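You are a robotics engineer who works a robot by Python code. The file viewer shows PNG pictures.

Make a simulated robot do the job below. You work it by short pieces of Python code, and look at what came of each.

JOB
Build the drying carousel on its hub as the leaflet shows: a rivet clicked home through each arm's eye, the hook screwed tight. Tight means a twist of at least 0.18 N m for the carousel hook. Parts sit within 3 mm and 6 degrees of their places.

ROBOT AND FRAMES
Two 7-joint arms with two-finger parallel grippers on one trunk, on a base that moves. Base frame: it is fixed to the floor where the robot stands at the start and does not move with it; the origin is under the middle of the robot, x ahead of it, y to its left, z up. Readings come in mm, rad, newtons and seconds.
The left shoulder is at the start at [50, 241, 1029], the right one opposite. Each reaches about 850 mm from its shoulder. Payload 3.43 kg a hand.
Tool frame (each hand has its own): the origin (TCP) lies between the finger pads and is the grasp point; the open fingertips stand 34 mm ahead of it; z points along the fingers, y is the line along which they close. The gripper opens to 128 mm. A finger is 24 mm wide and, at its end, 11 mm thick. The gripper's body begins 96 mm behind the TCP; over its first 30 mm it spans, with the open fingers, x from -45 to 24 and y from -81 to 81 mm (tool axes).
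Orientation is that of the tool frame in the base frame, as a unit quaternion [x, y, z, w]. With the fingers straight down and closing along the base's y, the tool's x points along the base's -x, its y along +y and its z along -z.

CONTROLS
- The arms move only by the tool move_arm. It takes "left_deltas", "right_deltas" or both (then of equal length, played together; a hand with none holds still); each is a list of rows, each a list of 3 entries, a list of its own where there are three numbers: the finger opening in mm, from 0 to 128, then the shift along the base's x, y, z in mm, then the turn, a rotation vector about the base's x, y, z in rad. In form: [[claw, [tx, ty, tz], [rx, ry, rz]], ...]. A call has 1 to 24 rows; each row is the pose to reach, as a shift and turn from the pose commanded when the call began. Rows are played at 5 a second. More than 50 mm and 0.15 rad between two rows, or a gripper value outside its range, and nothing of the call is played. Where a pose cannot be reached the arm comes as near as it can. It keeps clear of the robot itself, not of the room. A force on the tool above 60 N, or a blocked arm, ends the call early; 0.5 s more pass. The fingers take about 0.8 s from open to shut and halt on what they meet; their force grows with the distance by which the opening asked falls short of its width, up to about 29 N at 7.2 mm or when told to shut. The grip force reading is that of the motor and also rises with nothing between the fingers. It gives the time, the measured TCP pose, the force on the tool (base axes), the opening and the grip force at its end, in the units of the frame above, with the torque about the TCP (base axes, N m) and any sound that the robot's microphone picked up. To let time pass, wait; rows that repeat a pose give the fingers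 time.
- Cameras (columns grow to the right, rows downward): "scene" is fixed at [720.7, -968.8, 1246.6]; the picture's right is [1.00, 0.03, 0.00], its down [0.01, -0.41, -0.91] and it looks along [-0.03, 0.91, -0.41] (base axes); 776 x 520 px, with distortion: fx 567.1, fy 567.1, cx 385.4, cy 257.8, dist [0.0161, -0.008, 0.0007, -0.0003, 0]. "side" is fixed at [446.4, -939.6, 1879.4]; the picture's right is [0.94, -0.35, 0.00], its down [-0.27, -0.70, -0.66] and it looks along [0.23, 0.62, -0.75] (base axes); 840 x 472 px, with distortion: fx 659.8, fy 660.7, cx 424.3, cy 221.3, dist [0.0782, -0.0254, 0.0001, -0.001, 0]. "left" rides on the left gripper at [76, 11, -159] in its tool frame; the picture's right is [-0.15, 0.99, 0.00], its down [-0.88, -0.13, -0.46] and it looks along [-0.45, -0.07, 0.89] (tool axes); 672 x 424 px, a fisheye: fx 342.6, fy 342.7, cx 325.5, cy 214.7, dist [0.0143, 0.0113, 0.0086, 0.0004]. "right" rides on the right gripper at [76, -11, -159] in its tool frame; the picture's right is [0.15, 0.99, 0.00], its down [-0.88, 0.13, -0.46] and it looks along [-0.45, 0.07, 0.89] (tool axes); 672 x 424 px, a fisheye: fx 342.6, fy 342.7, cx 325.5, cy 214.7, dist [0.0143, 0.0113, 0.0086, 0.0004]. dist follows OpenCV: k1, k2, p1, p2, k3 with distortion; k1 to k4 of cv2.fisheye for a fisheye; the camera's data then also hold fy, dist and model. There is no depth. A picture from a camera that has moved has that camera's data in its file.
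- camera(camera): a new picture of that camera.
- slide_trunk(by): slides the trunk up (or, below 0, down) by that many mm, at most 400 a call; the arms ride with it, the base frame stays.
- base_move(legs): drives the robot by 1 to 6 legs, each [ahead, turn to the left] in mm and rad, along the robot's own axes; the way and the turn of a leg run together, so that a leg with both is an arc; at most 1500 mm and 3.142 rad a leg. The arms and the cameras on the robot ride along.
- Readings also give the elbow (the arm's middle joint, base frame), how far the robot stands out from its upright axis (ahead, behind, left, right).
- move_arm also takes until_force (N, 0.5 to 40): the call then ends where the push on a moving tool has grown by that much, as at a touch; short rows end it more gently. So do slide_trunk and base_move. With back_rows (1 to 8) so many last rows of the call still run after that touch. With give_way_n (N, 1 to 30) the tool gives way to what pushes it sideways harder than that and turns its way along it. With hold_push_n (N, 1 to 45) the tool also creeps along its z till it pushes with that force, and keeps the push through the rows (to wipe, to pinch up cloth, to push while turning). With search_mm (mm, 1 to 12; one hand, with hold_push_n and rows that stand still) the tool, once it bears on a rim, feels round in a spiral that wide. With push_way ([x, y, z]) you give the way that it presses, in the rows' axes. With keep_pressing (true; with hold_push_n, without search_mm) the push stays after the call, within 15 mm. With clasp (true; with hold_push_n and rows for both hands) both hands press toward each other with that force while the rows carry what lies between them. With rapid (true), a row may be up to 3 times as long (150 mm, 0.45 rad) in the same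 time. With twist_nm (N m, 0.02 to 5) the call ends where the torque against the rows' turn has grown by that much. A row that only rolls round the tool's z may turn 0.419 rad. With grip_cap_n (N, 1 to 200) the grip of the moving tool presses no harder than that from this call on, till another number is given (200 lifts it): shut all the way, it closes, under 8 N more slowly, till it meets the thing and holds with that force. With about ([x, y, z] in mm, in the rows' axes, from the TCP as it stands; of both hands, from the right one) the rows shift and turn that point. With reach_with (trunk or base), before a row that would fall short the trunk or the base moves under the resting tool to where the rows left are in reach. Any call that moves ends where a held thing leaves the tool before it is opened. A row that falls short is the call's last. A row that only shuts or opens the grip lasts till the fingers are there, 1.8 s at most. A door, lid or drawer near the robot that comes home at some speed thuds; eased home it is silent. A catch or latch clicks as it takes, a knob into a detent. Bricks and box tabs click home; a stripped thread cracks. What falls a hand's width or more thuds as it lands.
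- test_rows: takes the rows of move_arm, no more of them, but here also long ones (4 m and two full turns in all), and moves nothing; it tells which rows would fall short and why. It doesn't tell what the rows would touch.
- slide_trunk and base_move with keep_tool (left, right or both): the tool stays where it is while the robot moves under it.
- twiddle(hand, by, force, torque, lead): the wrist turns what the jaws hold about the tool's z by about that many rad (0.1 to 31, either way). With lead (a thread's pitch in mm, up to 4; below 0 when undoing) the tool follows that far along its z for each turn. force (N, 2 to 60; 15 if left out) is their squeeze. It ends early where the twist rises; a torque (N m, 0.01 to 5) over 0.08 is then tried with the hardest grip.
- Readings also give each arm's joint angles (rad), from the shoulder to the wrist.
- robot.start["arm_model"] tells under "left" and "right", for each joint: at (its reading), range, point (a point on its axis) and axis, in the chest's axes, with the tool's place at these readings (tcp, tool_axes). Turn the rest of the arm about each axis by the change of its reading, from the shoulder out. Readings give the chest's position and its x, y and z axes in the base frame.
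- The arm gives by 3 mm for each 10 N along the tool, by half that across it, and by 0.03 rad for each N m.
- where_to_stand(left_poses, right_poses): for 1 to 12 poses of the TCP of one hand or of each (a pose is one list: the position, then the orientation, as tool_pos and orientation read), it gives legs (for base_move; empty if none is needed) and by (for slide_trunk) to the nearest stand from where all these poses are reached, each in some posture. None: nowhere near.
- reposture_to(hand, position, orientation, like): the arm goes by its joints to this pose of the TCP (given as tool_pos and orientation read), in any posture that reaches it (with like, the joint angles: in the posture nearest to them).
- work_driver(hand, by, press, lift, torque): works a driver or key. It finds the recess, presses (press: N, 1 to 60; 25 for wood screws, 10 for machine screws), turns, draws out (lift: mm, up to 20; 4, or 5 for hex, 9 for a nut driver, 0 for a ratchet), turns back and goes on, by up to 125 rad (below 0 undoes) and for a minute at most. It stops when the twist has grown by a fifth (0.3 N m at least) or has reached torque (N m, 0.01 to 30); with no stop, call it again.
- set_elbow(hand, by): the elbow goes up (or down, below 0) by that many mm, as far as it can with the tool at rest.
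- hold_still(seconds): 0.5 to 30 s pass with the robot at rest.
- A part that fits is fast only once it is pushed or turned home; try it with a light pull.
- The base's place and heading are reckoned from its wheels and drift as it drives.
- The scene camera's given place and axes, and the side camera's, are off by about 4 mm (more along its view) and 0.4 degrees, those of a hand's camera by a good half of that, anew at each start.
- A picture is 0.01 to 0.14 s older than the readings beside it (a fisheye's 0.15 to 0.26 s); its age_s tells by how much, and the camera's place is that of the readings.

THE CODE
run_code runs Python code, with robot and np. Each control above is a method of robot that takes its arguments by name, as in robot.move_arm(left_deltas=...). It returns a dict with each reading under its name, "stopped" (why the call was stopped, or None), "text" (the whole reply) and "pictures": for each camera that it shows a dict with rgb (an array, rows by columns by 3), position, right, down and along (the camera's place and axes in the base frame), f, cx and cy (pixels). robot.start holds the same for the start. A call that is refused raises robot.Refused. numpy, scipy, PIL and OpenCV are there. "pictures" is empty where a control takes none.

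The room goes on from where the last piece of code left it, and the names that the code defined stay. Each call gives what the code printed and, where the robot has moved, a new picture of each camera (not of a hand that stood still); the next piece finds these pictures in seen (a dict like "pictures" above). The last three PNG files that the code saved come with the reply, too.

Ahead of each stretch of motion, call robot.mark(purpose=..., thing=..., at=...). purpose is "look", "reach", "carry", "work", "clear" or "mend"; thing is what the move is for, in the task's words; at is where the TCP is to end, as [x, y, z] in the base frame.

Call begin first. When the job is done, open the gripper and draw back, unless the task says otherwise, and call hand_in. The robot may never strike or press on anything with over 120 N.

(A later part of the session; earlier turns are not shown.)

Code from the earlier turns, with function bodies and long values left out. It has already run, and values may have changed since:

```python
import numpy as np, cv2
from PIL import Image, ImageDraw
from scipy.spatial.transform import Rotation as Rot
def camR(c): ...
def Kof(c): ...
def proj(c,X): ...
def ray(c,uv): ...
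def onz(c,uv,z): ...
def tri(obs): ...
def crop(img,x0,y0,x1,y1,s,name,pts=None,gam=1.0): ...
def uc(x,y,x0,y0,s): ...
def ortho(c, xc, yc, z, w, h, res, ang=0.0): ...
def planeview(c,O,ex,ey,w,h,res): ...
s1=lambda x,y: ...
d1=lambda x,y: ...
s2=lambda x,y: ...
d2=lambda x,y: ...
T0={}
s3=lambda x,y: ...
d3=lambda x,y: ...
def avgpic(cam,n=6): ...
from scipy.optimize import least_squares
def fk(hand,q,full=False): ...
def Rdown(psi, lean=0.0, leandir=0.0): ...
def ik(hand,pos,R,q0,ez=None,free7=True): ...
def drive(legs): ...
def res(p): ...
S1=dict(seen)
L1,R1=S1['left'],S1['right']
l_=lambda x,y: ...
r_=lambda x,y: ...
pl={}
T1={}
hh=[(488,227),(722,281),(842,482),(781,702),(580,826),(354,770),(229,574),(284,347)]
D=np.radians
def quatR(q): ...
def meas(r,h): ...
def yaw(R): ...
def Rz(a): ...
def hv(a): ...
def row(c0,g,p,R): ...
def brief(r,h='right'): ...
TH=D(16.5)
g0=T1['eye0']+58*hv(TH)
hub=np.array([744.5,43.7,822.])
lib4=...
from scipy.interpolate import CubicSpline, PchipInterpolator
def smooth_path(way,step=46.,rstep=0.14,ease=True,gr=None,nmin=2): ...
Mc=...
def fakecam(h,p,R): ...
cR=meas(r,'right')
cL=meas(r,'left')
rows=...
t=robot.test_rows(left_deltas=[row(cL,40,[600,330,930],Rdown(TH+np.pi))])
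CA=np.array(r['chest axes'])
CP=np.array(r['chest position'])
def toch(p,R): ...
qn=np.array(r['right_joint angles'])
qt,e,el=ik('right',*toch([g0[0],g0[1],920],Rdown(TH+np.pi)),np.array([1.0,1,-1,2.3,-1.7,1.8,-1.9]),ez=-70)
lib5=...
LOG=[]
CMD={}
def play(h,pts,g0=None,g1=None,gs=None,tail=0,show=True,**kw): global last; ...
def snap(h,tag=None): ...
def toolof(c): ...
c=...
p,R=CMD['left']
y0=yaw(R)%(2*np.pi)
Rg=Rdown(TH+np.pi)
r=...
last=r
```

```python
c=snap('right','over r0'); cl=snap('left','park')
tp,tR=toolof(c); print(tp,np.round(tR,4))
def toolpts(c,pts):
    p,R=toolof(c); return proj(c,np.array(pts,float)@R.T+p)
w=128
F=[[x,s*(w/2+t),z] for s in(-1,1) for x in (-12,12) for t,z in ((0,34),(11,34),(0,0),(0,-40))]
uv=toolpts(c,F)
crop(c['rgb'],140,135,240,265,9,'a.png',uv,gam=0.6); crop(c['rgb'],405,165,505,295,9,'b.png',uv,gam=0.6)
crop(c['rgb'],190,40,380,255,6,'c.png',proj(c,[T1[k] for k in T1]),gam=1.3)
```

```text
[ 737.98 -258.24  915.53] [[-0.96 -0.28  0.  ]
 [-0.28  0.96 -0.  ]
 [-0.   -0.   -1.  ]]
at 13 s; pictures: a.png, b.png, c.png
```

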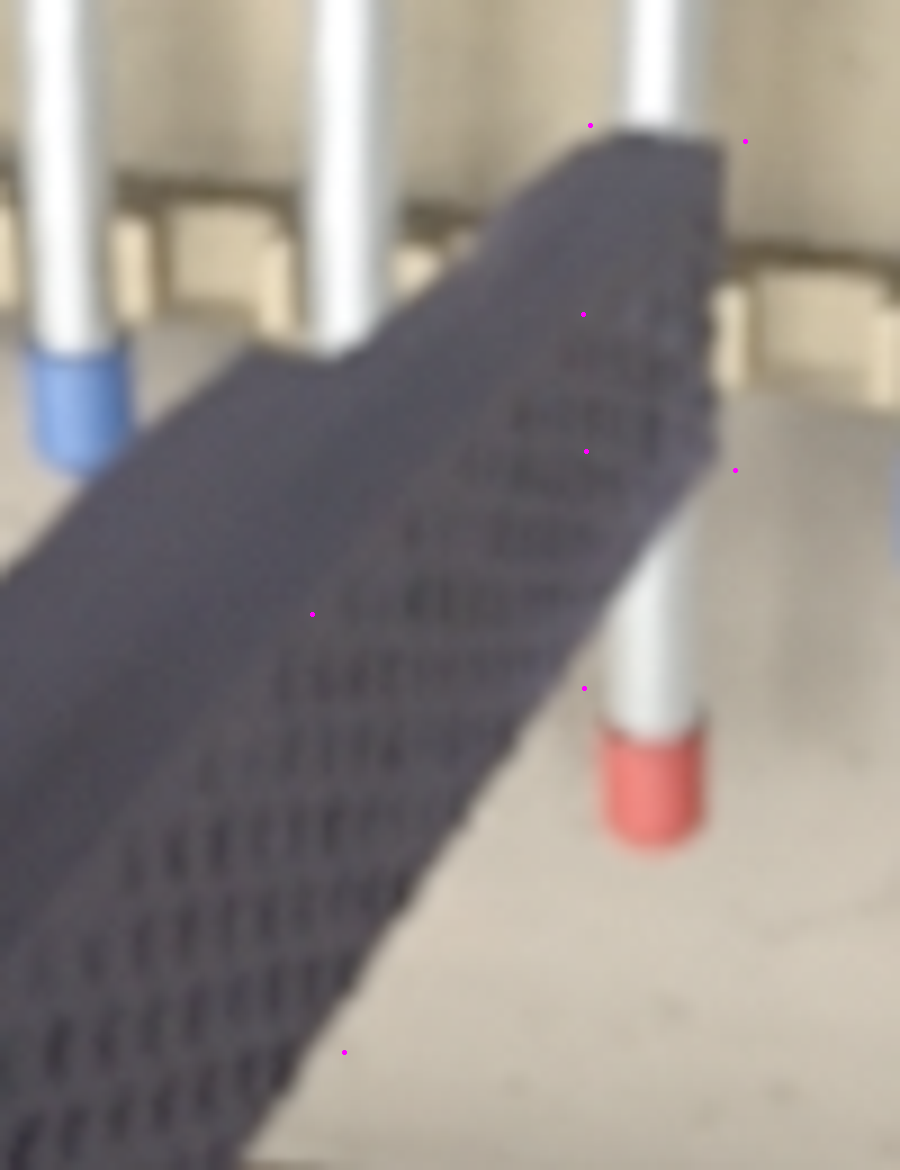

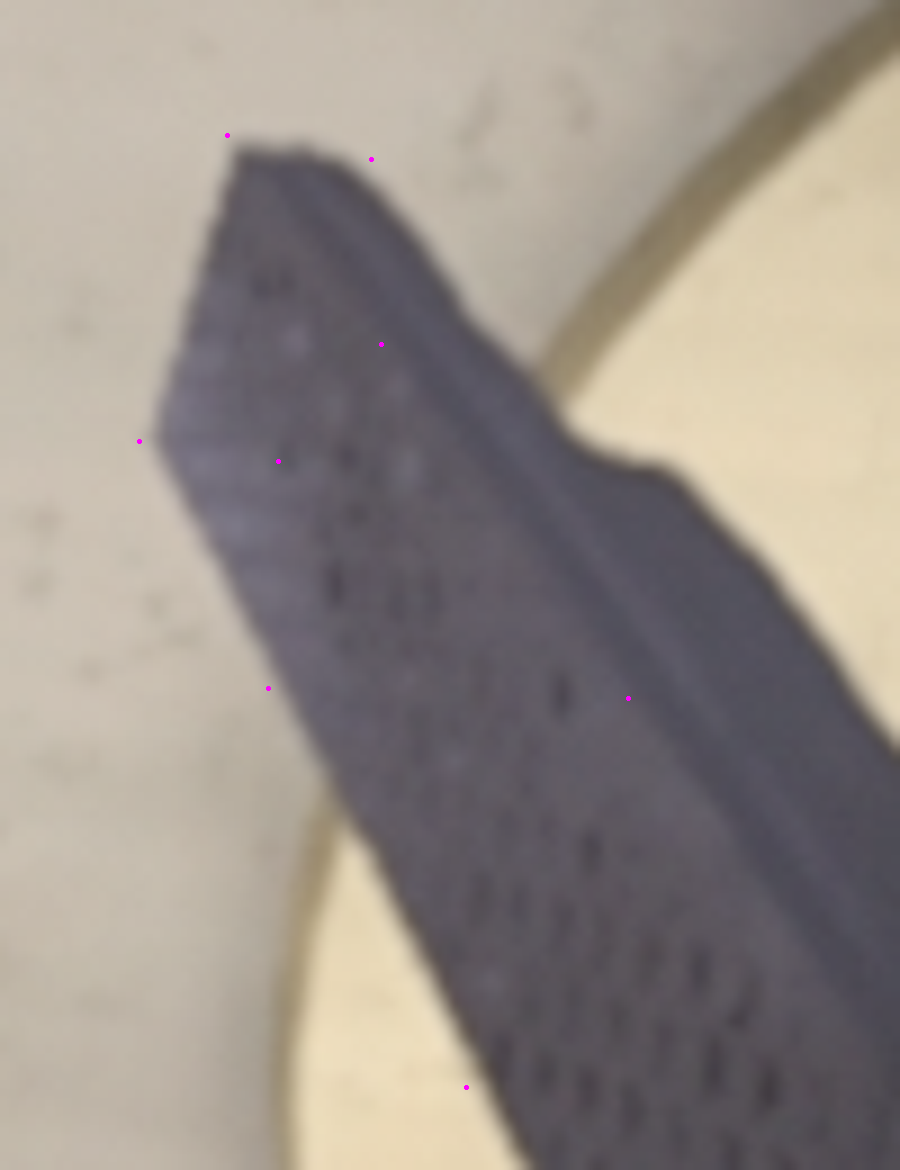

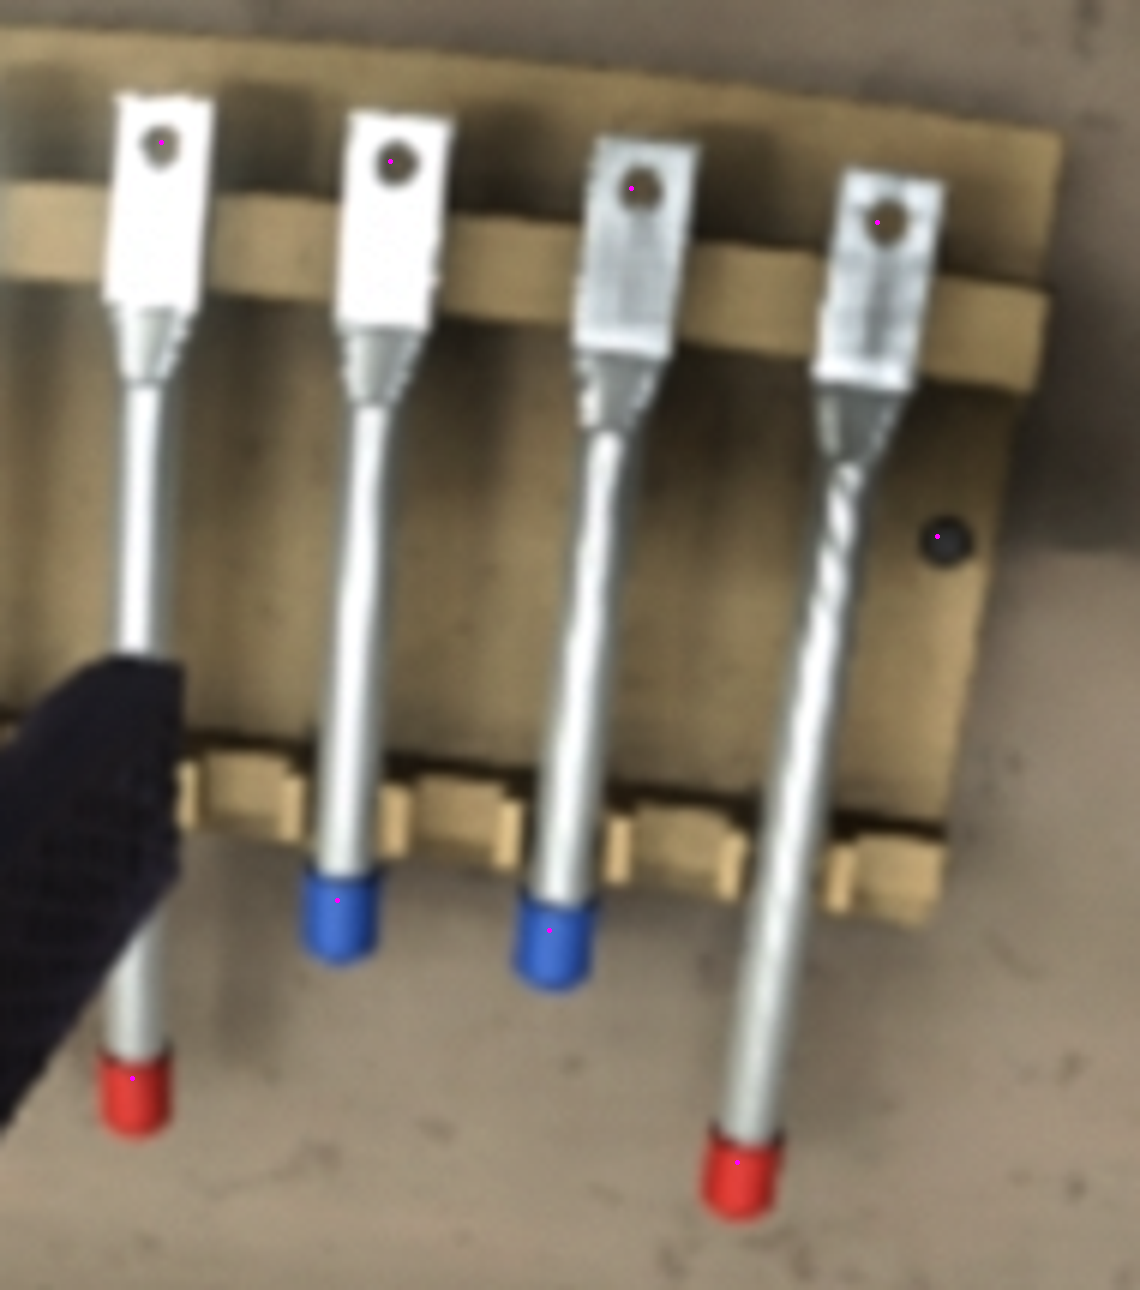

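```python
lib6=r'''
from scipy import ndimage as ndi
from scipy.optimize import minimize
def gray(c):
    if 'g' not in c: c['g']=np.asarray(c['rgb'],float).mean(2)
    return c['g']
def samp(c,X,img=None):
    uv=proj(c,np.reshape(X,(-1,3))); im=gray(c) if img is None else img
    return ndi.map_coordinates(im,[uv[:,1],uv[:,0]],order=1,mode='nearest').reshape(np.shape(X)[:-1])
def circfit(c,X,rad,search=2.5,sign=1,dr=None,img=None,angs=None):
    """centre of a dark (sign 1) or bright (-1) disc of radius rad in the level plane through X"""
    X=np.asarray(X,float); dist=np.linalg.norm(X-c['position'])
    dr=dr or max(0.7,1.1*dist/c['f'])
    a=np.linspace(0,2*np.pi,48,endpoint=False) if angs is None else angs
    e=np.stack([np.cos(a),np.sin(a),0*a],1)
    def sc(d):
        C=X+[d[0],d[1],0]
        v=sum(samp(c,C+(rad+k*dr)*e,img)-samp(c,C+(rad-k*dr)*e,img) for k in (0.5,1.0))*sign/2
        return -np.mean(np.sign(v)*np.sqrt(np.abs(v)+4)-2*np.sign(v))
    g=np.arange(-search,search+.01,0.5); best=min(((sc((x,y)),x,y) for x in g for y in g))
    s=minimize(sc,best[1:],method='Nelder-Mead',options=dict(xatol=0.01,fatol=1e-3,initial_simplex=np.array(best[1:])+np.array([[0,0],[.4,0],[0,.4]])))
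    C=X+[s.x[0],s.x[1],0]
    return C,proj(c,C),-s.fun
def adj(c,m,dp=None):
    """camera with mount correction m (3 mm in tool axes, 3 rad about tool axes)"""
    p,R=toolof(c)
    if dp is not None: p=p+dp[:3]; R=Rot.from_rotvec(dp[3:]).as_matrix()@R
    m0,A=Mc[c['hand']]; U_,S_,V_=np.linalg.svd(A); A=U_@V_
    A2=A@Rot.from_rotvec(m[3:]).as_matrix().T@R.T
    d=dict(c); d.update(position=p+R@(m0+m[:3]),right=A2[0],down=A2[1],along=A2[2],tp=p,tR=R); return d
'''
open('lib6.py','w').write(lib6); exec(lib6)
R1['hand']='right'; L1['hand']='left'
cA=c
OBS=[]  # (cam, name, uv, sigma)
for cam,nm in ((R1,'R1'),(cA,'A'),(L1,'L1')):
    for i in range(8):
        C,uv,s=circfit(cam,T1['eye%d'%i],3.0); print(nm,i,C,round(s,1))
        v=C-cam['position']; ang=np.degrees(np.arccos(-v[2]/np.linalg.norm(v)))
        OBS.append((cam,'eye%d'%i,uv,0.25+ang/100))
    for k in ('ascr0','rscr0','rscr1'):
        if nm=='A' and k[0]=='r': continue
        C,uv,s=circfit(cam,T1[k],3.7); print(nm,k,C,round(s,1)); OBS.append((cam,k,uv,0.25))
for k in ('j0','j1','j2','j3'):
    X=T0[k]+[1,4,-3]
    for cam,nm in ((R1,'R1'),(cA,'A'),(L1,'L1'),(cl,'Lp')):
        C,uv,s=circfit(cam,X,3.7,search=4); print(nm,k,C,uv,round(s,1))
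        if s>3.3: OBS.append((cam,k,uv,0.3))
```

```text
R1 0 [ 682.37 -274.85  800.5 ] 6.3
R1 1 [ 691.23 -305.83  799.67] 6.8
R1 2 [ 700.43 -336.48  798.88] 5.8
R1 3 [ 709.6  -367.35  798.44] 6.0
R1 4 [ 718.75 -398.18  798.56] 6.5
R1 5 [ 727.82 -429.23  798.19] 6.5
R1 6 [ 736.82 -460.12  797.65] 6.2
R1 7 [ 746.19 -491.26  797.21] 4.8
R1 ascr0 [ 720.52 -247.17  784.12] 4.4
R1 rscr0 [ 930.15 -213.9   798.36] 3.6
R1 rscr1 [ 970.69 -348.51  797.03] 3.8
A 0 [ 682.57 -273.89  800.5 ] 6.3
A 1 [ 691.82 -304.72  799.67] 6.3
A 2 [ 701.17 -336.05  798.88] 7.4
A 3 [ 710.58 -367.45  798.44] 6.2
A 4 [ 719.56 -398.51  798.56] 5.5
A 5 [ 728.89 -429.87  798.19] 5.8
A 6 [ 738.33 -461.52  797.65] 6.4
A 7 [ 747.6  -492.93  797.21] 6.6
A ascr0 [ 721.5  -245.5   784.12] 4.0
L1 0 [ 683.6  -274.82  800.5 ] 8.7
L1 1 [ 692.62 -305.46  799.67] 8.5
L1 2 [ 701.91 -337.11  798.88] 7.9
L1 3 [ 711.15 -367.81  798.44] 7.8
L1 4 [ 720.22 -398.36  798.56] 7.6
L1 5 [ 729.17 -429.33  798.19] 9.1
L1 6 [ 738.4  -460.11  797.65] 8.1
L1 7 [ 747.74 -491.56  797.21] 8.2
L1 ascr0 [ 721.7  -246.35  784.12] 5.9
L1 rscr0 [ 931.26 -213.61  798.36] 4.8
L1 rscr1 [ 971.2  -348.19  797.03] 4.6
R1 j0 [821.97 108.35 789.73] [543.4  211.49] 5.3
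A j0 [826.1  110.22 789.73] [542.79 321.91] 0.1
L1 j0 [822.93 107.04 789.73] [385.95 150.49] 6.5
Lp j0 [823.53 107.   789.73] [131.49 293.07] 7.0
R1 j1 [806.79 -32.79 789.83] [496.5  173.86] 5.6
A j1 [805.08 -28.79 789.83] [483.57 283.1 ] 0.7
L1 j1 [807.59 -33.94 789.83] [281.26 126.34] 6.3
Lp j1 [801.99 -30.05 789.83] [ 47.63 261.94] 5.0
R1 j2 [665.56 -18.   790.08] [543.44 106.95] 5.4
A j2 [666.63 -15.25 790.08] [563.83 187.75] 5.6
L1 j2 [666.99 -18.93 790.08] [304.6   18.28] 6.4
Lp j2 [668.15 -17.37 790.08] [ 30.46 171.67] 7.4
R1 j3 [680.51 123.82 789.64] [587.3  152.35] 4.2
A j3 [681.82 128.01 789.64] [617.03 243.72] 5.2
L1 j3 [681.8  122.25 789.64] [416.29  47.12] 5.9
Lp j3 [683.09 121.91 789.64] [124.1  194.97] 7.2
at 13 s; pictures: none, as the robot has not moved
```

```python
OBS=[o for o in OBS if not (o[0] is cl and o[1]=='j1')]
for h in hh:
    X=onz(L1,uc(*h,290,30,9),822); k=int(round((np.degrees(np.arctan2(X[1]-hub[1],X[0]-hub[0]))-16.5)/45))%8
    C,uv,s=circfit(L1,X,2.6,search=1); OBS.append((L1,'h%d'%k,uv,0.25)); 
for k,h in ((5,(529,511)),(6,(463,598)),(7,(465,701)),(4,(613,491)),(0,(524,752))):
    OBS.append((R1,'h%d'%k,np.array(uc(*h,460,65,6)),0.5))
for i in range(8):
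    OBS.append((L1,'riv%d'%i,np.array(pl['riv%d'%i][0]),0.6)); OBS.append((R1,'riv%d'%i,np.array(pl['riv%d'%i][1]),0.6))
lib7=r'''
from scipy.sparse import lil_matrix
def bundle(OBS,X0,hubp,verbose=True,sp=0.45,sr=0.0008,TOBS=()):
    cams=[]; 
    for o in OBS:
        if not any(o[0] is c for c in cams): cams.append(o[0])
    ci=lambda c:[i for i,d in enumerate(cams) if d is c][0]
    names=sorted({o[1] for o in OBS if not (o[1][0]=='h' and o[1][1:].isdigit())})
    nc=len(cams); x0=np.r_[np.zeros(12),hubp,np.zeros(6*nc),np.concatenate([X0[n] for n in names])]
    grp=[[i for i,o in enumerate(OBS) if o[0] is c] for c in cams]
    def unpack(x):
        M={'right':x[:6]*[1,1,1,1e-3,1e-3,1e-3],'left':x[6:12]*[1,1,1,1e-3,1e-3,1e-3]}; hp=x[12:17]
        dp=x[17:17+6*nc].reshape(nc,6)*[1,1,1,1e-3,1e-3,1e-3]; Xs=dict(zip(names,x[17+6*nc:].reshape(-1,3)))
        for k in range(8): Xs['h%d'%k]=hp[:3]+hp[3]*hv(D(hp[4]+45*k))
        return M,hp,dp,Xs
    def f(x,split=False):
        M,hp,dp,Xs=unpack(x); r=[]; E=np.zeros((len(OBS),2))
        for c,g,d in zip(cams,grp,dp):
            cc=adj(c,M[c['hand']],d); E[g]=proj(cc,np.array([Xs[OBS[i][1]] for i in g]))-np.array([OBS[i][2] for i in g])
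        if split: return E
        r=[(E/np.array([o[3] for o in OBS])[:,None]).ravel()]
        for h in M: r.append(M[h]/[2.2,2.2,2.2,.004,.004,.004])
        r.append((dp/[sp,sp,sp,sr,sr,sr]).ravel())
        for pre,s in (('eye',0.15),('j',0.1),('riv',0.3),('rscr',0.1)):
            z=np.array([Xs[n][2] for n in names if n.startswith(pre)])
            if len(z): r.append((z-z.mean())/s)
        for c,X,uv,s in TOBS:
            cc=adj(c,M[c['hand']]); r.append((proj(cc,cc['tp']+cc['tR']@np.array(X,float))-uv)/s)
        return np.concatenate(r)
    s=least_squares(f,x0,loss='soft_l1',f_scale=2.0,max_nfev=30)
    M,hp,dp,Xs=unpack(s.x); E=f(s.x,True)
    J=s.jac; sd=np.sqrt(np.diag(np.linalg.pinv(J.T@J)))
    if verbose:
        print('mount R',s.x[:6],'+-',sd[:6]); print('mount L',s.x[6:12],'+-',sd[6:12]); print('hub',hp,'+-',sd[12:17])
        for c,g,d in zip(cams,grp,dp): print(c['hand'],c.get('tag'),len(g),'rms %.2f'%np.sqrt((E[g]**2).mean()),d*[1,1,1,1e3,1e3,1e3])
    return M,hp,Xs,E,dict(cams=cams,dp=dp)
'''
open('lib7.py','w').write(lib7); exec(lib7)
X0=dict(T1); X0.update({k:T0[k]+[1,4,-3] for k in ('j0','j1','j2','j3')})
M,hp,Xs,E,info=bundle(OBS,X0,[744.5,43.7,822,40,16.5])
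for k,v in Xs.items(): print(k,v)
```

```text
mount R [ 0.05 -0.64  0.95 -0.47 -0.03  1.64] +- [1.72 1.72 1.69 1.83 2.27 1.94]
mount L [ 0.11  0.73 -0.92  2.9   0.12  3.17] +- [1.73 1.74 1.69 2.05 2.5  1.85]
hub [744.71  43.18 823.41  40.11  16.31] +- [1.72 1.77 1.94 0.15 0.19]
right None 28 rms 0.12 [ 0.02  0.37  0.3   0.35 -0.02 -0.51]
right over r0 11 rms 0.09 [-0.   -0.41 -0.35 -0.32  0.01  0.44]
left None 31 rms 0.14 [ 0.01  0.1  -0.2   0.16  0.04 -0.02]
left park 3 rms 0.12 [-0.03 -0.07  0.25 -0.29 -0.07 -0.1 ]
ascr0 [ 721.09 -247.02  785.27]
eye0 [ 682.64 -275.01  801.34]
eye1 [ 691.67 -305.63  801.33]
eye2 [ 700.82 -336.46  801.34]
eye3 [ 709.98 -367.24  801.34]
eye4 [ 718.9  -397.87  801.33]
eye5 [ 727.91 -428.63  801.33]
eye6 [ 736.91 -459.27  801.34]
eye7 [ 746.02 -489.97  801.33]
j0 [822.71 105.86 791.92]
j1 [807.23 -34.52 791.92]
j2 [667.06 -19.08 791.9 ]
j3 [682.18 121.47 791.93]
riv0 [ 918.14 -238.43  809.02]
riv1 [ 927.67 -270.91  809.  ]
riv2 [ 937.19 -303.72  808.99]
riv3 [ 946.85 -336.25  808.98]
riv4 [ 952.34 -228.12  808.99]
riv5 [ 962.27 -260.81  809.01]
riv6 [ 971.54 -293.42  809.01]
riv7 [ 981.12 -326.2   808.99]
rscr0 [ 930.27 -214.72  799.67]
rscr1 [ 969.5  -348.91  799.66]
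h0 [783.2   54.45 823.41]
h1 [763.96  78.37 823.41]
h2 [733.44  81.67 823.41]
h3 [709.52  62.43 823.41]
h4 [706.21  31.91 823.41]
h5 [725.46   7.99 823.41]
h6 [755.98   4.69 823.41]
h7 [779.89  23.93 823.41]
at 13 s; pictures: none, as the robot has not moved
```

```python
EYE=[Xs['eye%d'%i].copy() for i in range(8)]
THR=np.arctan2(*( (EYE[7]-EYE[0])[[0,1]]*[1,-1])); print(np.degrees(THR))
GR=58.
g=EYE[0]+GR*hv(THR)
robot.mark(purpose="reach",thing="long arm",at=[float(g[0]),float(g[1]),825.5])
p=CMD['right'][0]
pts=[(1,np.array([g[0],g[1],z]),THR+np.pi) for z in (905,890,875,862,853,848)]
r=play('right',pts,24)
c=snap('right','r0 low'); print(toolof(c)[0])
cc=adj(c,M['right'])
F=[[x,s*(r['right_grip_width']/2+t),z] for s in(-1,1) for x in (-12,12) for t,z in ((0,34),(11,34))]
crop(c['rgb'],230,40,410,260,5,'a.png',np.r_[proj(cc,EYE),proj(cc,np.array(F)@cc['tR'].T+cc['tp'])])
```

```text
16.429380166099072
t 14.8 right pos [ 738.9 -259.   848.7] yaw -163.56 z [-0.001, -0.004, -1.0] F [-0.3, -0.1, 0.4] T [-0.03, -0.01, -0.02] w 24.6 gf 0.0 q [0.998, 1.028, -1.121, 2.332, -1.813, 1.731, -1.937] chest [369.5, -127.1, 1130.7] stopped None
   >> right joints allow a turn about the tool's z of: [4.887, -1.047]
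[ 738.89 -258.98  849.06]
at 15 s; pictures: scene, right, side, a.png
```

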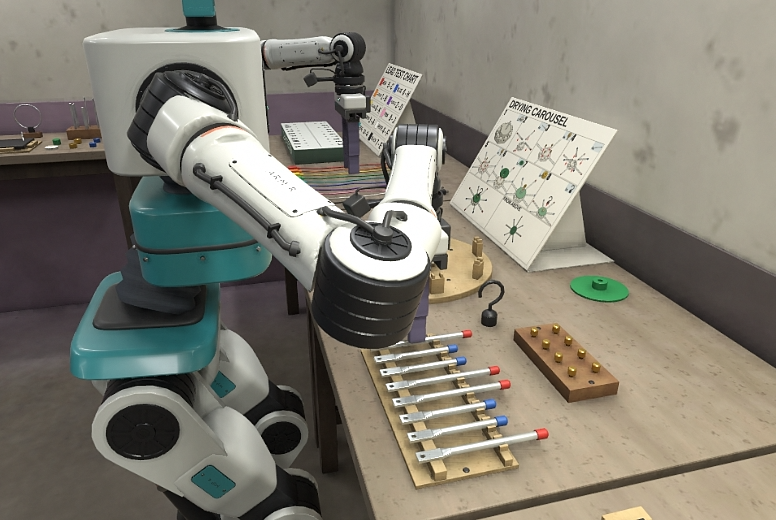

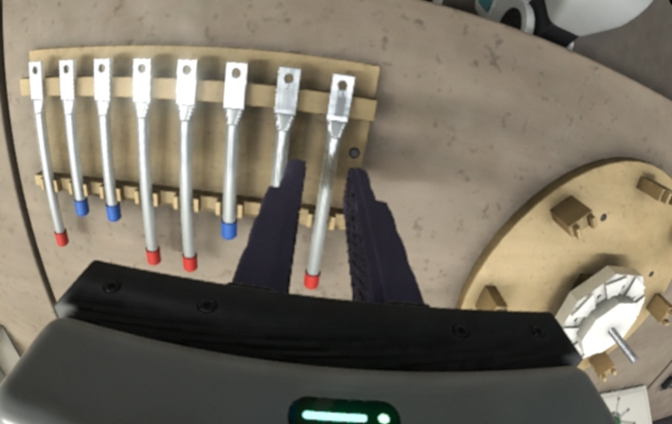

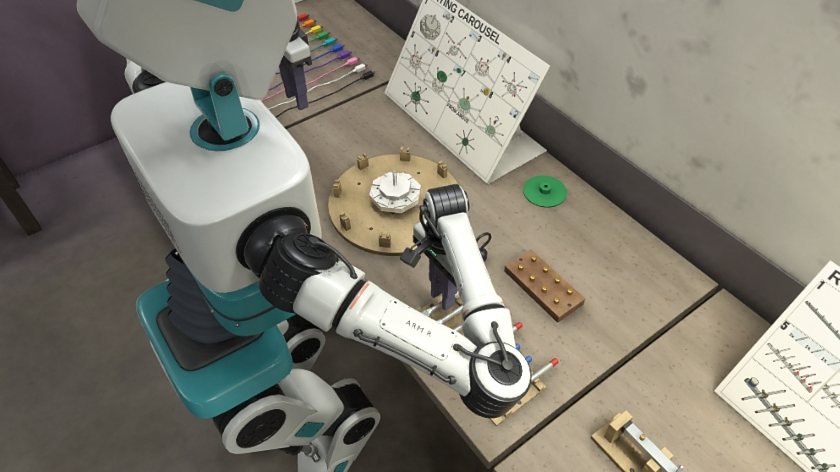

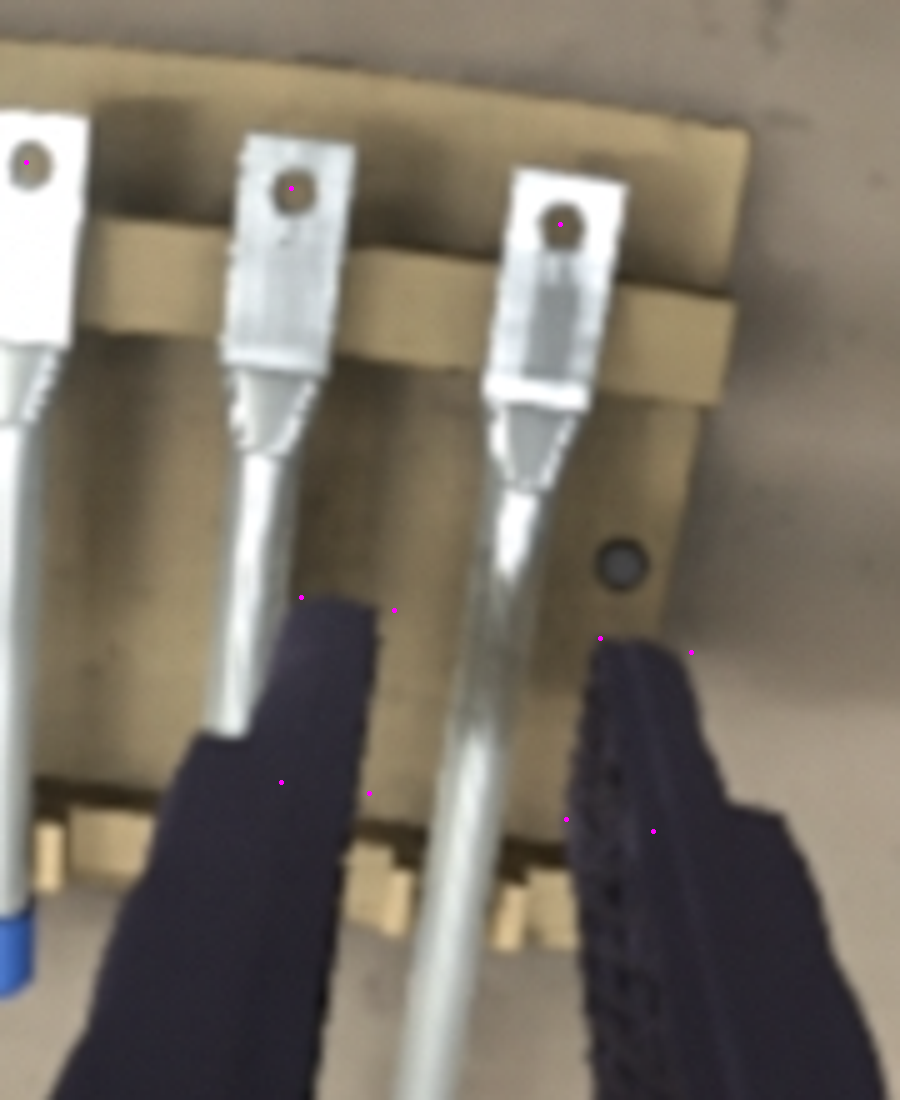

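```python
cB=c
def addobs(cam,names,rad,thr=4.0,search=1.5,verbose=False):
    cc=adj(cam,M[cam['hand']]); cc['g']=gray(cam); out=[]
    for k in names:
        uv0=proj(cc,Xs[k])
        if not(8<uv0[0]<664 and 8<uv0[1]<300): continue
        C,uv,s=circfit(cc,Xs[k],rad,search=search)
        v=C-cc['position']; ang=np.degrees(np.arccos(-v[2]/np.linalg.norm(v)))
        ok=s>thr and np.linalg.norm(C-Xs[k])<search+0.8
        if verbose: print(k,C-Xs[k],round(s,1),round(ang),ok)
        if ok: OBS.append((cam,k,uv,0.2+ang/100)); out.append(k)
    return out
addobs(cB,['eye%d'%i for i in range(8)],3.0,verbose=True); addobs(cB,['ascr0','j2','j3'],3.7,thr=3.5,search=3,verbose=True)
TOBS=[(cA,[12,-64.8,34],np.array([219.7,150.6]),0.5),(cA,[12,64.8,34],np.array([430.8,180.6]),0.5),(cA,[-12,-64.8,34],np.array([219.3,185.4]),0.5),(cA,[-12,64.8,34],np.array([421.9,212.8]),0.5),
      (cB,[12,-13.1,34],np.array([305.1,160.9]),0.5),(cB,[12,13.1,34],np.array([348.9,167.7]),0.5)]
M,hp,Xs,E,info=bundle(OBS,Xs,hp,TOBS=TOBS)
for c_,X,uv,s in TOBS:
    cc=adj(c_,M['right']); print(proj(cc,cc['tp']+cc['tR']@np.array(X,float))-uv)
for k in ('eye0','eye7','ascr0','j0','riv0'): print(k,Xs[k])
```

```text
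eye0 [0.27 0.42 0.  ] 7.3 6 True
eye1 [0.37 0.51 0.  ] 6.5 7 True
eye2 [0.17 0.57 0.  ] 6.8 15 True
eye3 [-0.04  0.64  0.  ] 5.4 23 True
eye4 [0.11 0.59 0.  ] 5.3 30 True
eye5 [0.09 0.73 0.  ] 6.3 36 True
eye6 [0.28 0.74 0.  ] 6.7 41 True
eye7 [0.04 0.77 0.  ] 6.8 46 True
ascr0 [0.34 0.49 0.  ] 3.1 17 False
j2 [ 0.2  -0.56  0.  ] 5.8 51 True
j3 [ 0.21 -1.05  0.  ] 5.5 62 True
mount R [ 0.08  0.35  0.97 -0.59 -1.06  1.16] +- [0.43 0.39 0.54 1.6  1.94 1.65]
mount L [ 0.02  1.92 -0.85  2.58 -0.3   2.67] +- [1.24 1.18 0.96 1.95 2.33 1.65]
hub [744.65  44.56 823.26  40.12  16.34] +- [0.68 0.82 1.18 0.15 0.19]
right None 28 rms 0.12 [-0.01  0.44  0.23  0.34  0.03 -0.55]
right over r0 11 rms 0.10 [ 0.11 -0.24 -0.51 -0.34 -0.05  0.39]
left None 31 rms 0.14 [ 0.05  0.12 -0.18  0.14 -0.02 -0.01]
left park 3 rms 0.14 [-0.07 -0.04  0.22 -0.27 -0.03 -0.11]
right r0 low 10 rms 0.10 [-0.08 -0.24  0.19  0.09  0.05  0.03]
[ 0.31 -0.19]
[ 0.09 -0.8 ]
[-0.27  1.64]
[-0.84  1.18]
[ 0.22 -0.11]
[ 0.32 -0.77]
eye0 [ 682.73 -273.75  800.96]
eye7 [ 746.2  -488.84  800.95]
ascr0 [ 721.19 -245.74  784.97]
j0 [822.68 107.32 791.72]
riv0 [ 918.32 -237.06  808.77]
at 15 s; pictures: none, as the robot has not moved
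```

```python
EYE=[Xs['eye%d'%i].copy() for i in range(8)]
g=EYE[0]+GR*hv(THR); g[2]=825.5
off=CMD['right'][0]-toolof(cB)[0]; print(off)
t=g+off*0.7
pts=[(1,t+[0,0,dz],THR+np.pi) for dz in (13,4,0,0)]
r=play('right',pts,gs=[22,22,22,0])
c=snap('right','r0 grip'); cC=c; print(toolof(c)[0],g)
cc=adj(c,M['right']); cc['g']=gray(c)
C,uv,s=circfit(cc,EYE[0],3.0); print(C,uv,s,'in tool',cc['tR'].T@(C-cc['tp']))
crop(c['rgb'],230,40,410,260,5,'a.png',np.r_[proj(cc,EYE)])
```

```text
[-0.63  0.37 -1.06]
t 16.2 right pos [ 739.1 -255.7  823.9] yaw -163.56 z [-0.002, 0.002, -1.0] F [0.3, 0.2, 1.0] T [0.0, -0.01, -0.04] w 7.6 gf 28.7 q [0.946, 1.026, -1.157, 2.314, -1.887, 1.677, -1.953] chest [369.5, -127.0, 1130.7] stopped None
   >> right joints allow a turn about the tool's z of: [5.061, -1.047]
[ 738.16 -256.54  823.34] [ 738.36 -257.35  825.5 ]
[ 682.58 -272.91  800.96] [340.67  88.84] 8.19603743465474 in tool [57.89  0.05 22.51]
at 16 s; pictures: scene, right, side, a.png
```

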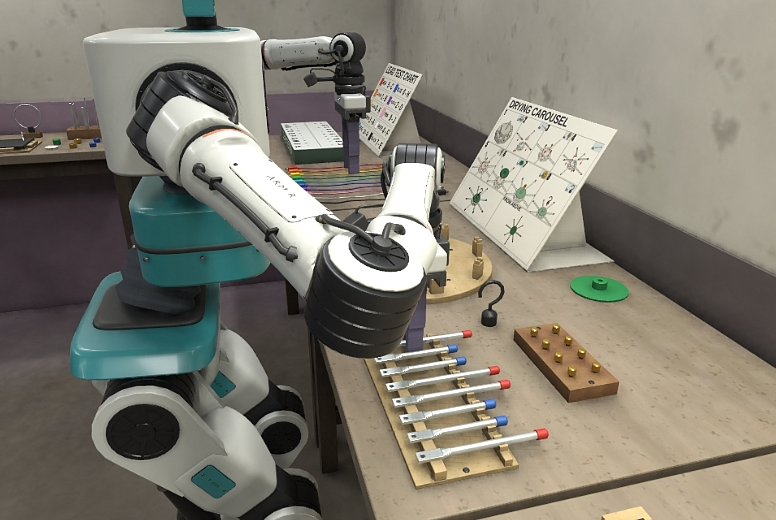

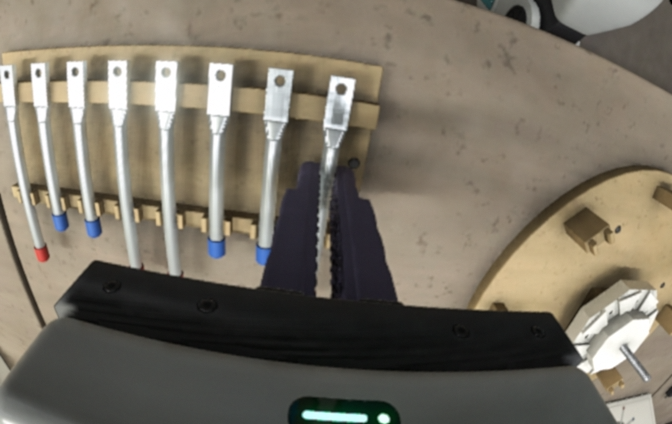

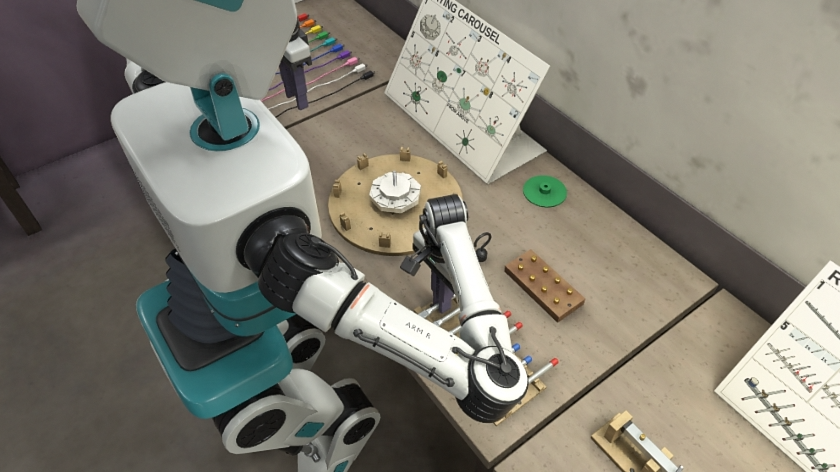

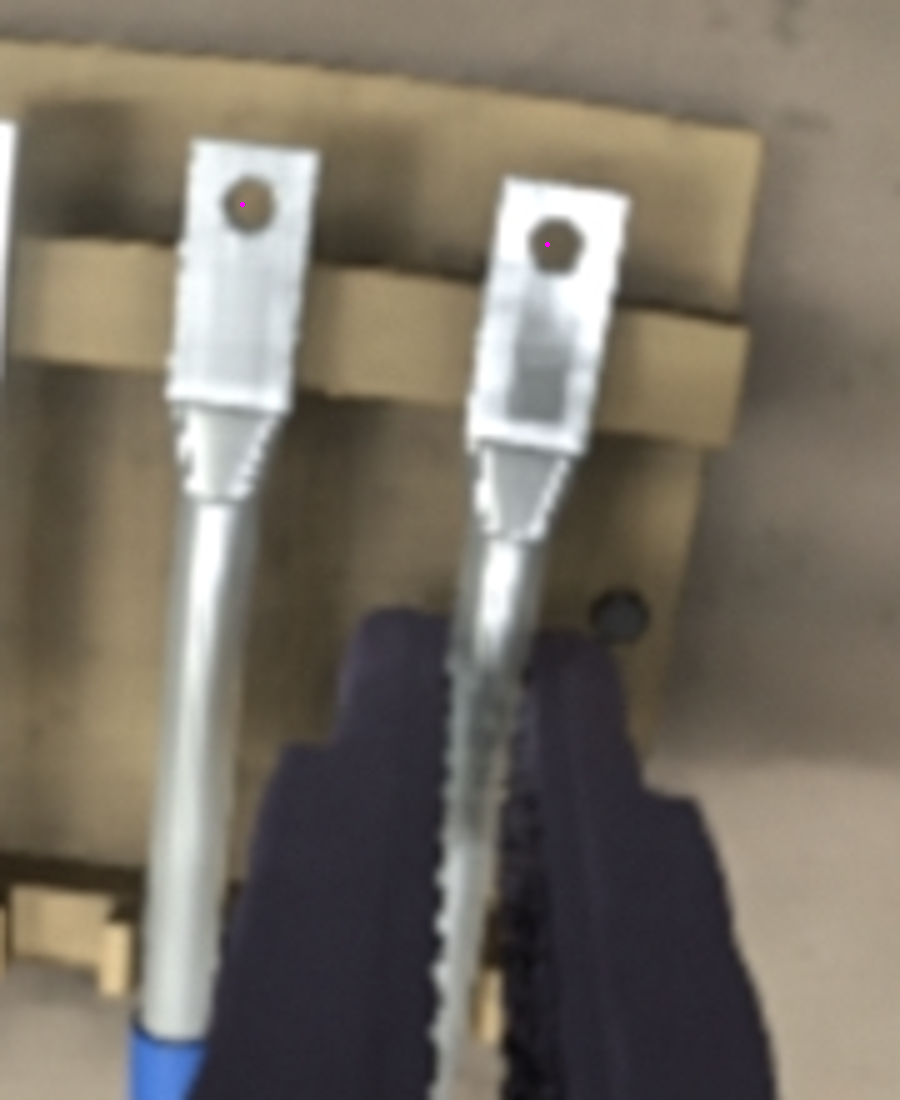

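```python
addobs(cC,['eye%d'%i for i in range(1,7)],3.0)
HUB=hp[:3].copy(); AL0=D(hp[4])
def slotdir(k): return AL0+k*np.pi/4
def carry_way(p0,ps0,p1,ps1,ztop,zup=None):
    p0=np.asarray(p0,float); p1=np.asarray(p1,float); d=p1-p0; dp=ps1-ps0
    zup=zup or p0[2]+0.45*(ztop-p0[2])
    W=[[*p0,ps0],[p0[0],p0[1],zup,ps0],[*(p0+0.22*d)[:2],ztop,ps0+0.2*dp],[*(p0+0.8*d)[:2],ztop,ps0+0.85*dp],[*p1,ps1]]
    return W
ein=np.array([57.89,0.05,22.51])
k=0; psi=slotdir(k)+np.pi
tgt=Xs['h0']+[0,0,22]-Rdown(psi)@ein; print(tgt)
pts=smooth_path(carry_way(CMD['right'][0],THR+np.pi,tgt,psi,912),step=44)
for q in pts: print(q[1],end=' ')
t=robot.test_rows(right_deltas=[row(CMD['right'],0,p,Rdown(a)) for _,p,a in pts]); print(t['text'])
if 'every row' in t['text']:
    robot.mark(purpose="carry",thing="long arm",at=[float(tgt[0]),float(tgt[1]),float(tgt[2]-20)])
    r=play('right',pts,0)
    c=snap('right','hover0'); cD=c; print(toolof(c)[0])
    cc=adj(c,M['right']); cc['g']=gray(c)
    crop(c['rgb'],230,0,450,200,5,'a.png',np.r_[proj(cc,[Xs['h%d'%i] for i in range(8)]),[proj(cc,cc['tp']+cc['tR']@ein)]],gam=1.5)
```

```text
[838.71  72.09 867.77]
[ 737.92 -257.09  847.73] [ 741.64 -244.94  885.3 ] [ 752.16 -210.6   906.18] [ 764.16 -171.39  912.  ] [ 776.39 -131.45  912.  ] [788.62 -91.52 912.  ] [800.85 -51.58 912.  ] [813.07 -11.65 912.  ] [824.99  27.26 905.87] [834.64  58.78 880.4 ] [838.71  72.09 867.77] every row is in reach
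t 18.9 right pos [838.4  73.8 867.9] yaw -163.56 z [-0.0, 0.002, -1.0] F [-0.1, 0.0, 0.6] T [0.01, 0.01, 0.02] w 7.6 gf 29.3 q [1.459, -0.093, -1.471, 1.025, -1.724, 1.606, -2.049] chest [368.8, -127.6, 1128.8] stopped None
   >> right joints allow a turn about the tool's z of: [5.061, -0.873]
[839.64  72.13 868.42]
at 19 s; pictures: scene, right, side, a.png
```

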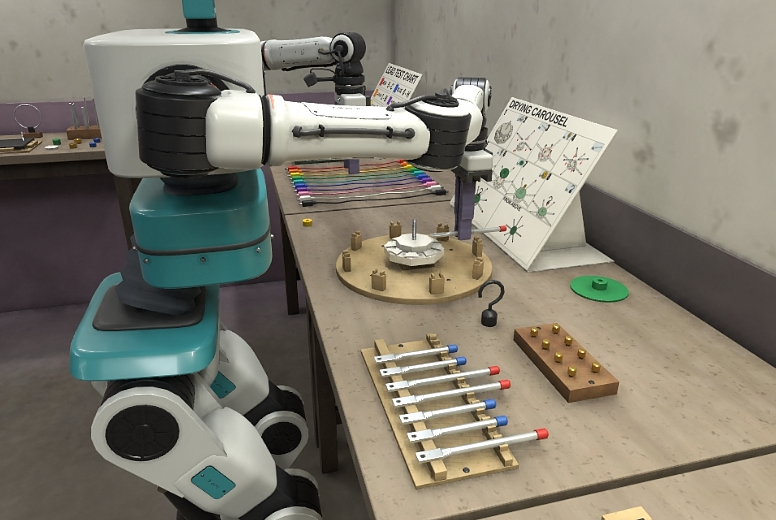

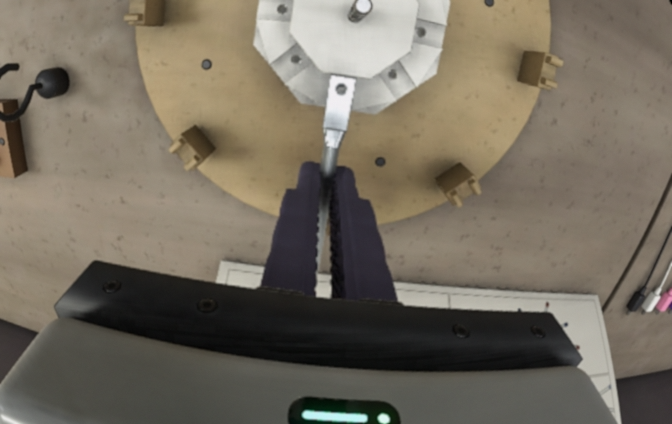

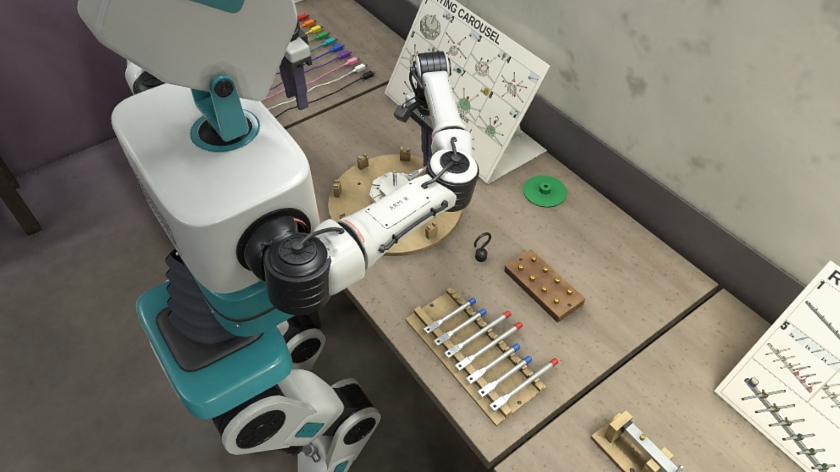

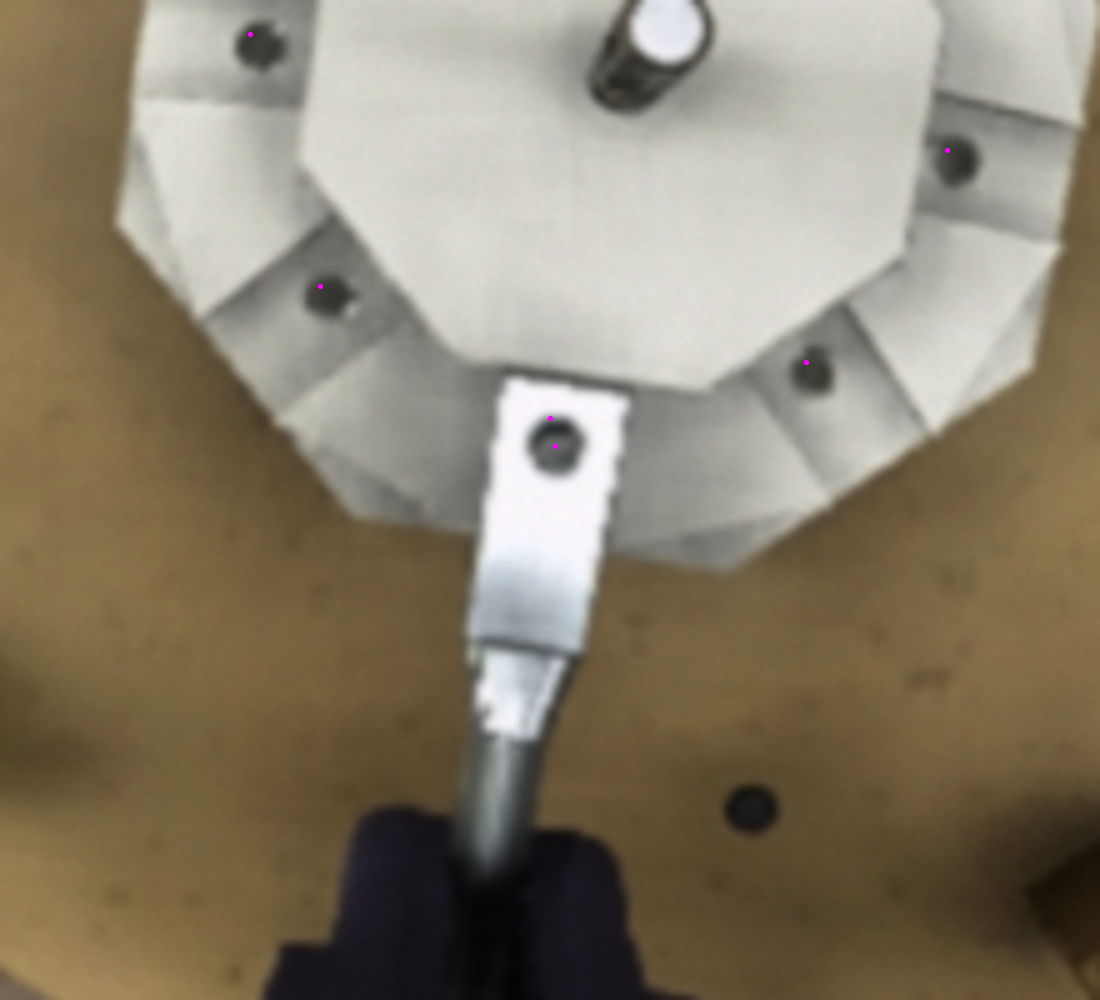

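```python
addobs(cD,['h1','h2','h6','h7'],2.6,thr=3,search=2.5,verbose=True); addobs(cD,['j0','j1'],3.7,thr=3.5,search=2.5,verbose=True)
M,hp,Xs,E,info=bundle(OBS,Xs,hp,TOBS=TOBS,sp=0.7)
i=[j for j,d in enumerate(info['cams']) if d is cD][0]
cc=adj(cD,M['right'],info['dp'][i]); print(cc['tp'],np.degrees(yaw(cc['tR'])))
HUB=hp[:3].copy(); AL0=D(hp[4])
def gridimg(a,res,step=10):
    im=Image.fromarray(a); d=ImageDraw.Draw(im); h,w=a.shape[:2]
    for k in range(-30,31):
        x=w/2+k*step/res; y=h/2+k*step/res
        d.line([x,0,x,h],fill=(255,0,255) if k==0 else (0,160,255),width=1); d.line([0,y,w,y],fill=(255,0,255) if k==0 else (0,160,255),width=1)
    return im
def gam(a,g): return (255*(a/255.)**g).astype(np.uint8)
ctr=HUB+30*hv(AL0)
gridimg(gam(ortho(cc,ctr[0],ctr[1],838.5,130,80,0.1,AL0),1.5),0.1).save('a.png')
gridimg(gam(ortho(cc,ctr[0],ctr[1],HUB[2],130,80,0.1,AL0),1.5),0.1).save('b.png')
e=cc['tp']+cc['tR']@ein; print(e, e-Xs['h0'])
gridimg(gam(ortho(cc,e[0],e[1],e[2],60,80,0.1,AL0),1.5),0.1,5).save('c.png')
```

```text
h1 [0.67 1.25 0.  ] 4.8 11 True
h2 [0.6  1.64 0.  ] 4.7 16 True
h7 [0.85 1.21 0.  ] 4.8 5 True
j0 [0.58 1.48 0.  ] 4.2 20 True
j1 [0.79 1.68 0.  ] 5.4 19 True
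mount R [ 0.21  0.39  1.01 -0.47 -1.73  1.33] +- [0.46 0.36 0.54 1.53 2.11 1.51]
mount L [-0.38  2.6  -0.94  2.14 -0.02  2.54] +- [1.14 1.11 1.   1.92 2.28 1.6 ]
hub [744.92  45.33 823.03  40.22  16.33] +- [0.55 0.62 1.01 0.14 0.14]
right None 28 rms 0.12 [ 0.03  0.68  0.53  0.22  0.02 -0.47]
right over r0 11 rms 0.10 [ 0.19  0.02 -0.77 -0.17 -0.01  0.44]
left None 31 rms 0.15 [ 0.21  0.   -0.15 -0.01 -0.06 -0.05]
left park 3 rms 0.15 [-0.24  0.23  0.25 -0.12  0.04 -0.07]
right r0 low 10 rms 0.10 [ 0.01  0.05 -0.01  0.17  0.02  0.08]
right r0 grip 6 rms 0.12 [ 0.2  -0.43  0.31 -0.04  0.01 -0.12]
right hover0 5 rms 0.17 [-0.42 -0.54 -0.21 -0.1  -0.03 -0.06]
[839.22  71.59 868.21] -163.63447620265384
[783.68  55.37 845.63] [ 0.16 -1.27 22.6 ]
at 19 s; pictures: a.png, b.png, c.png
```

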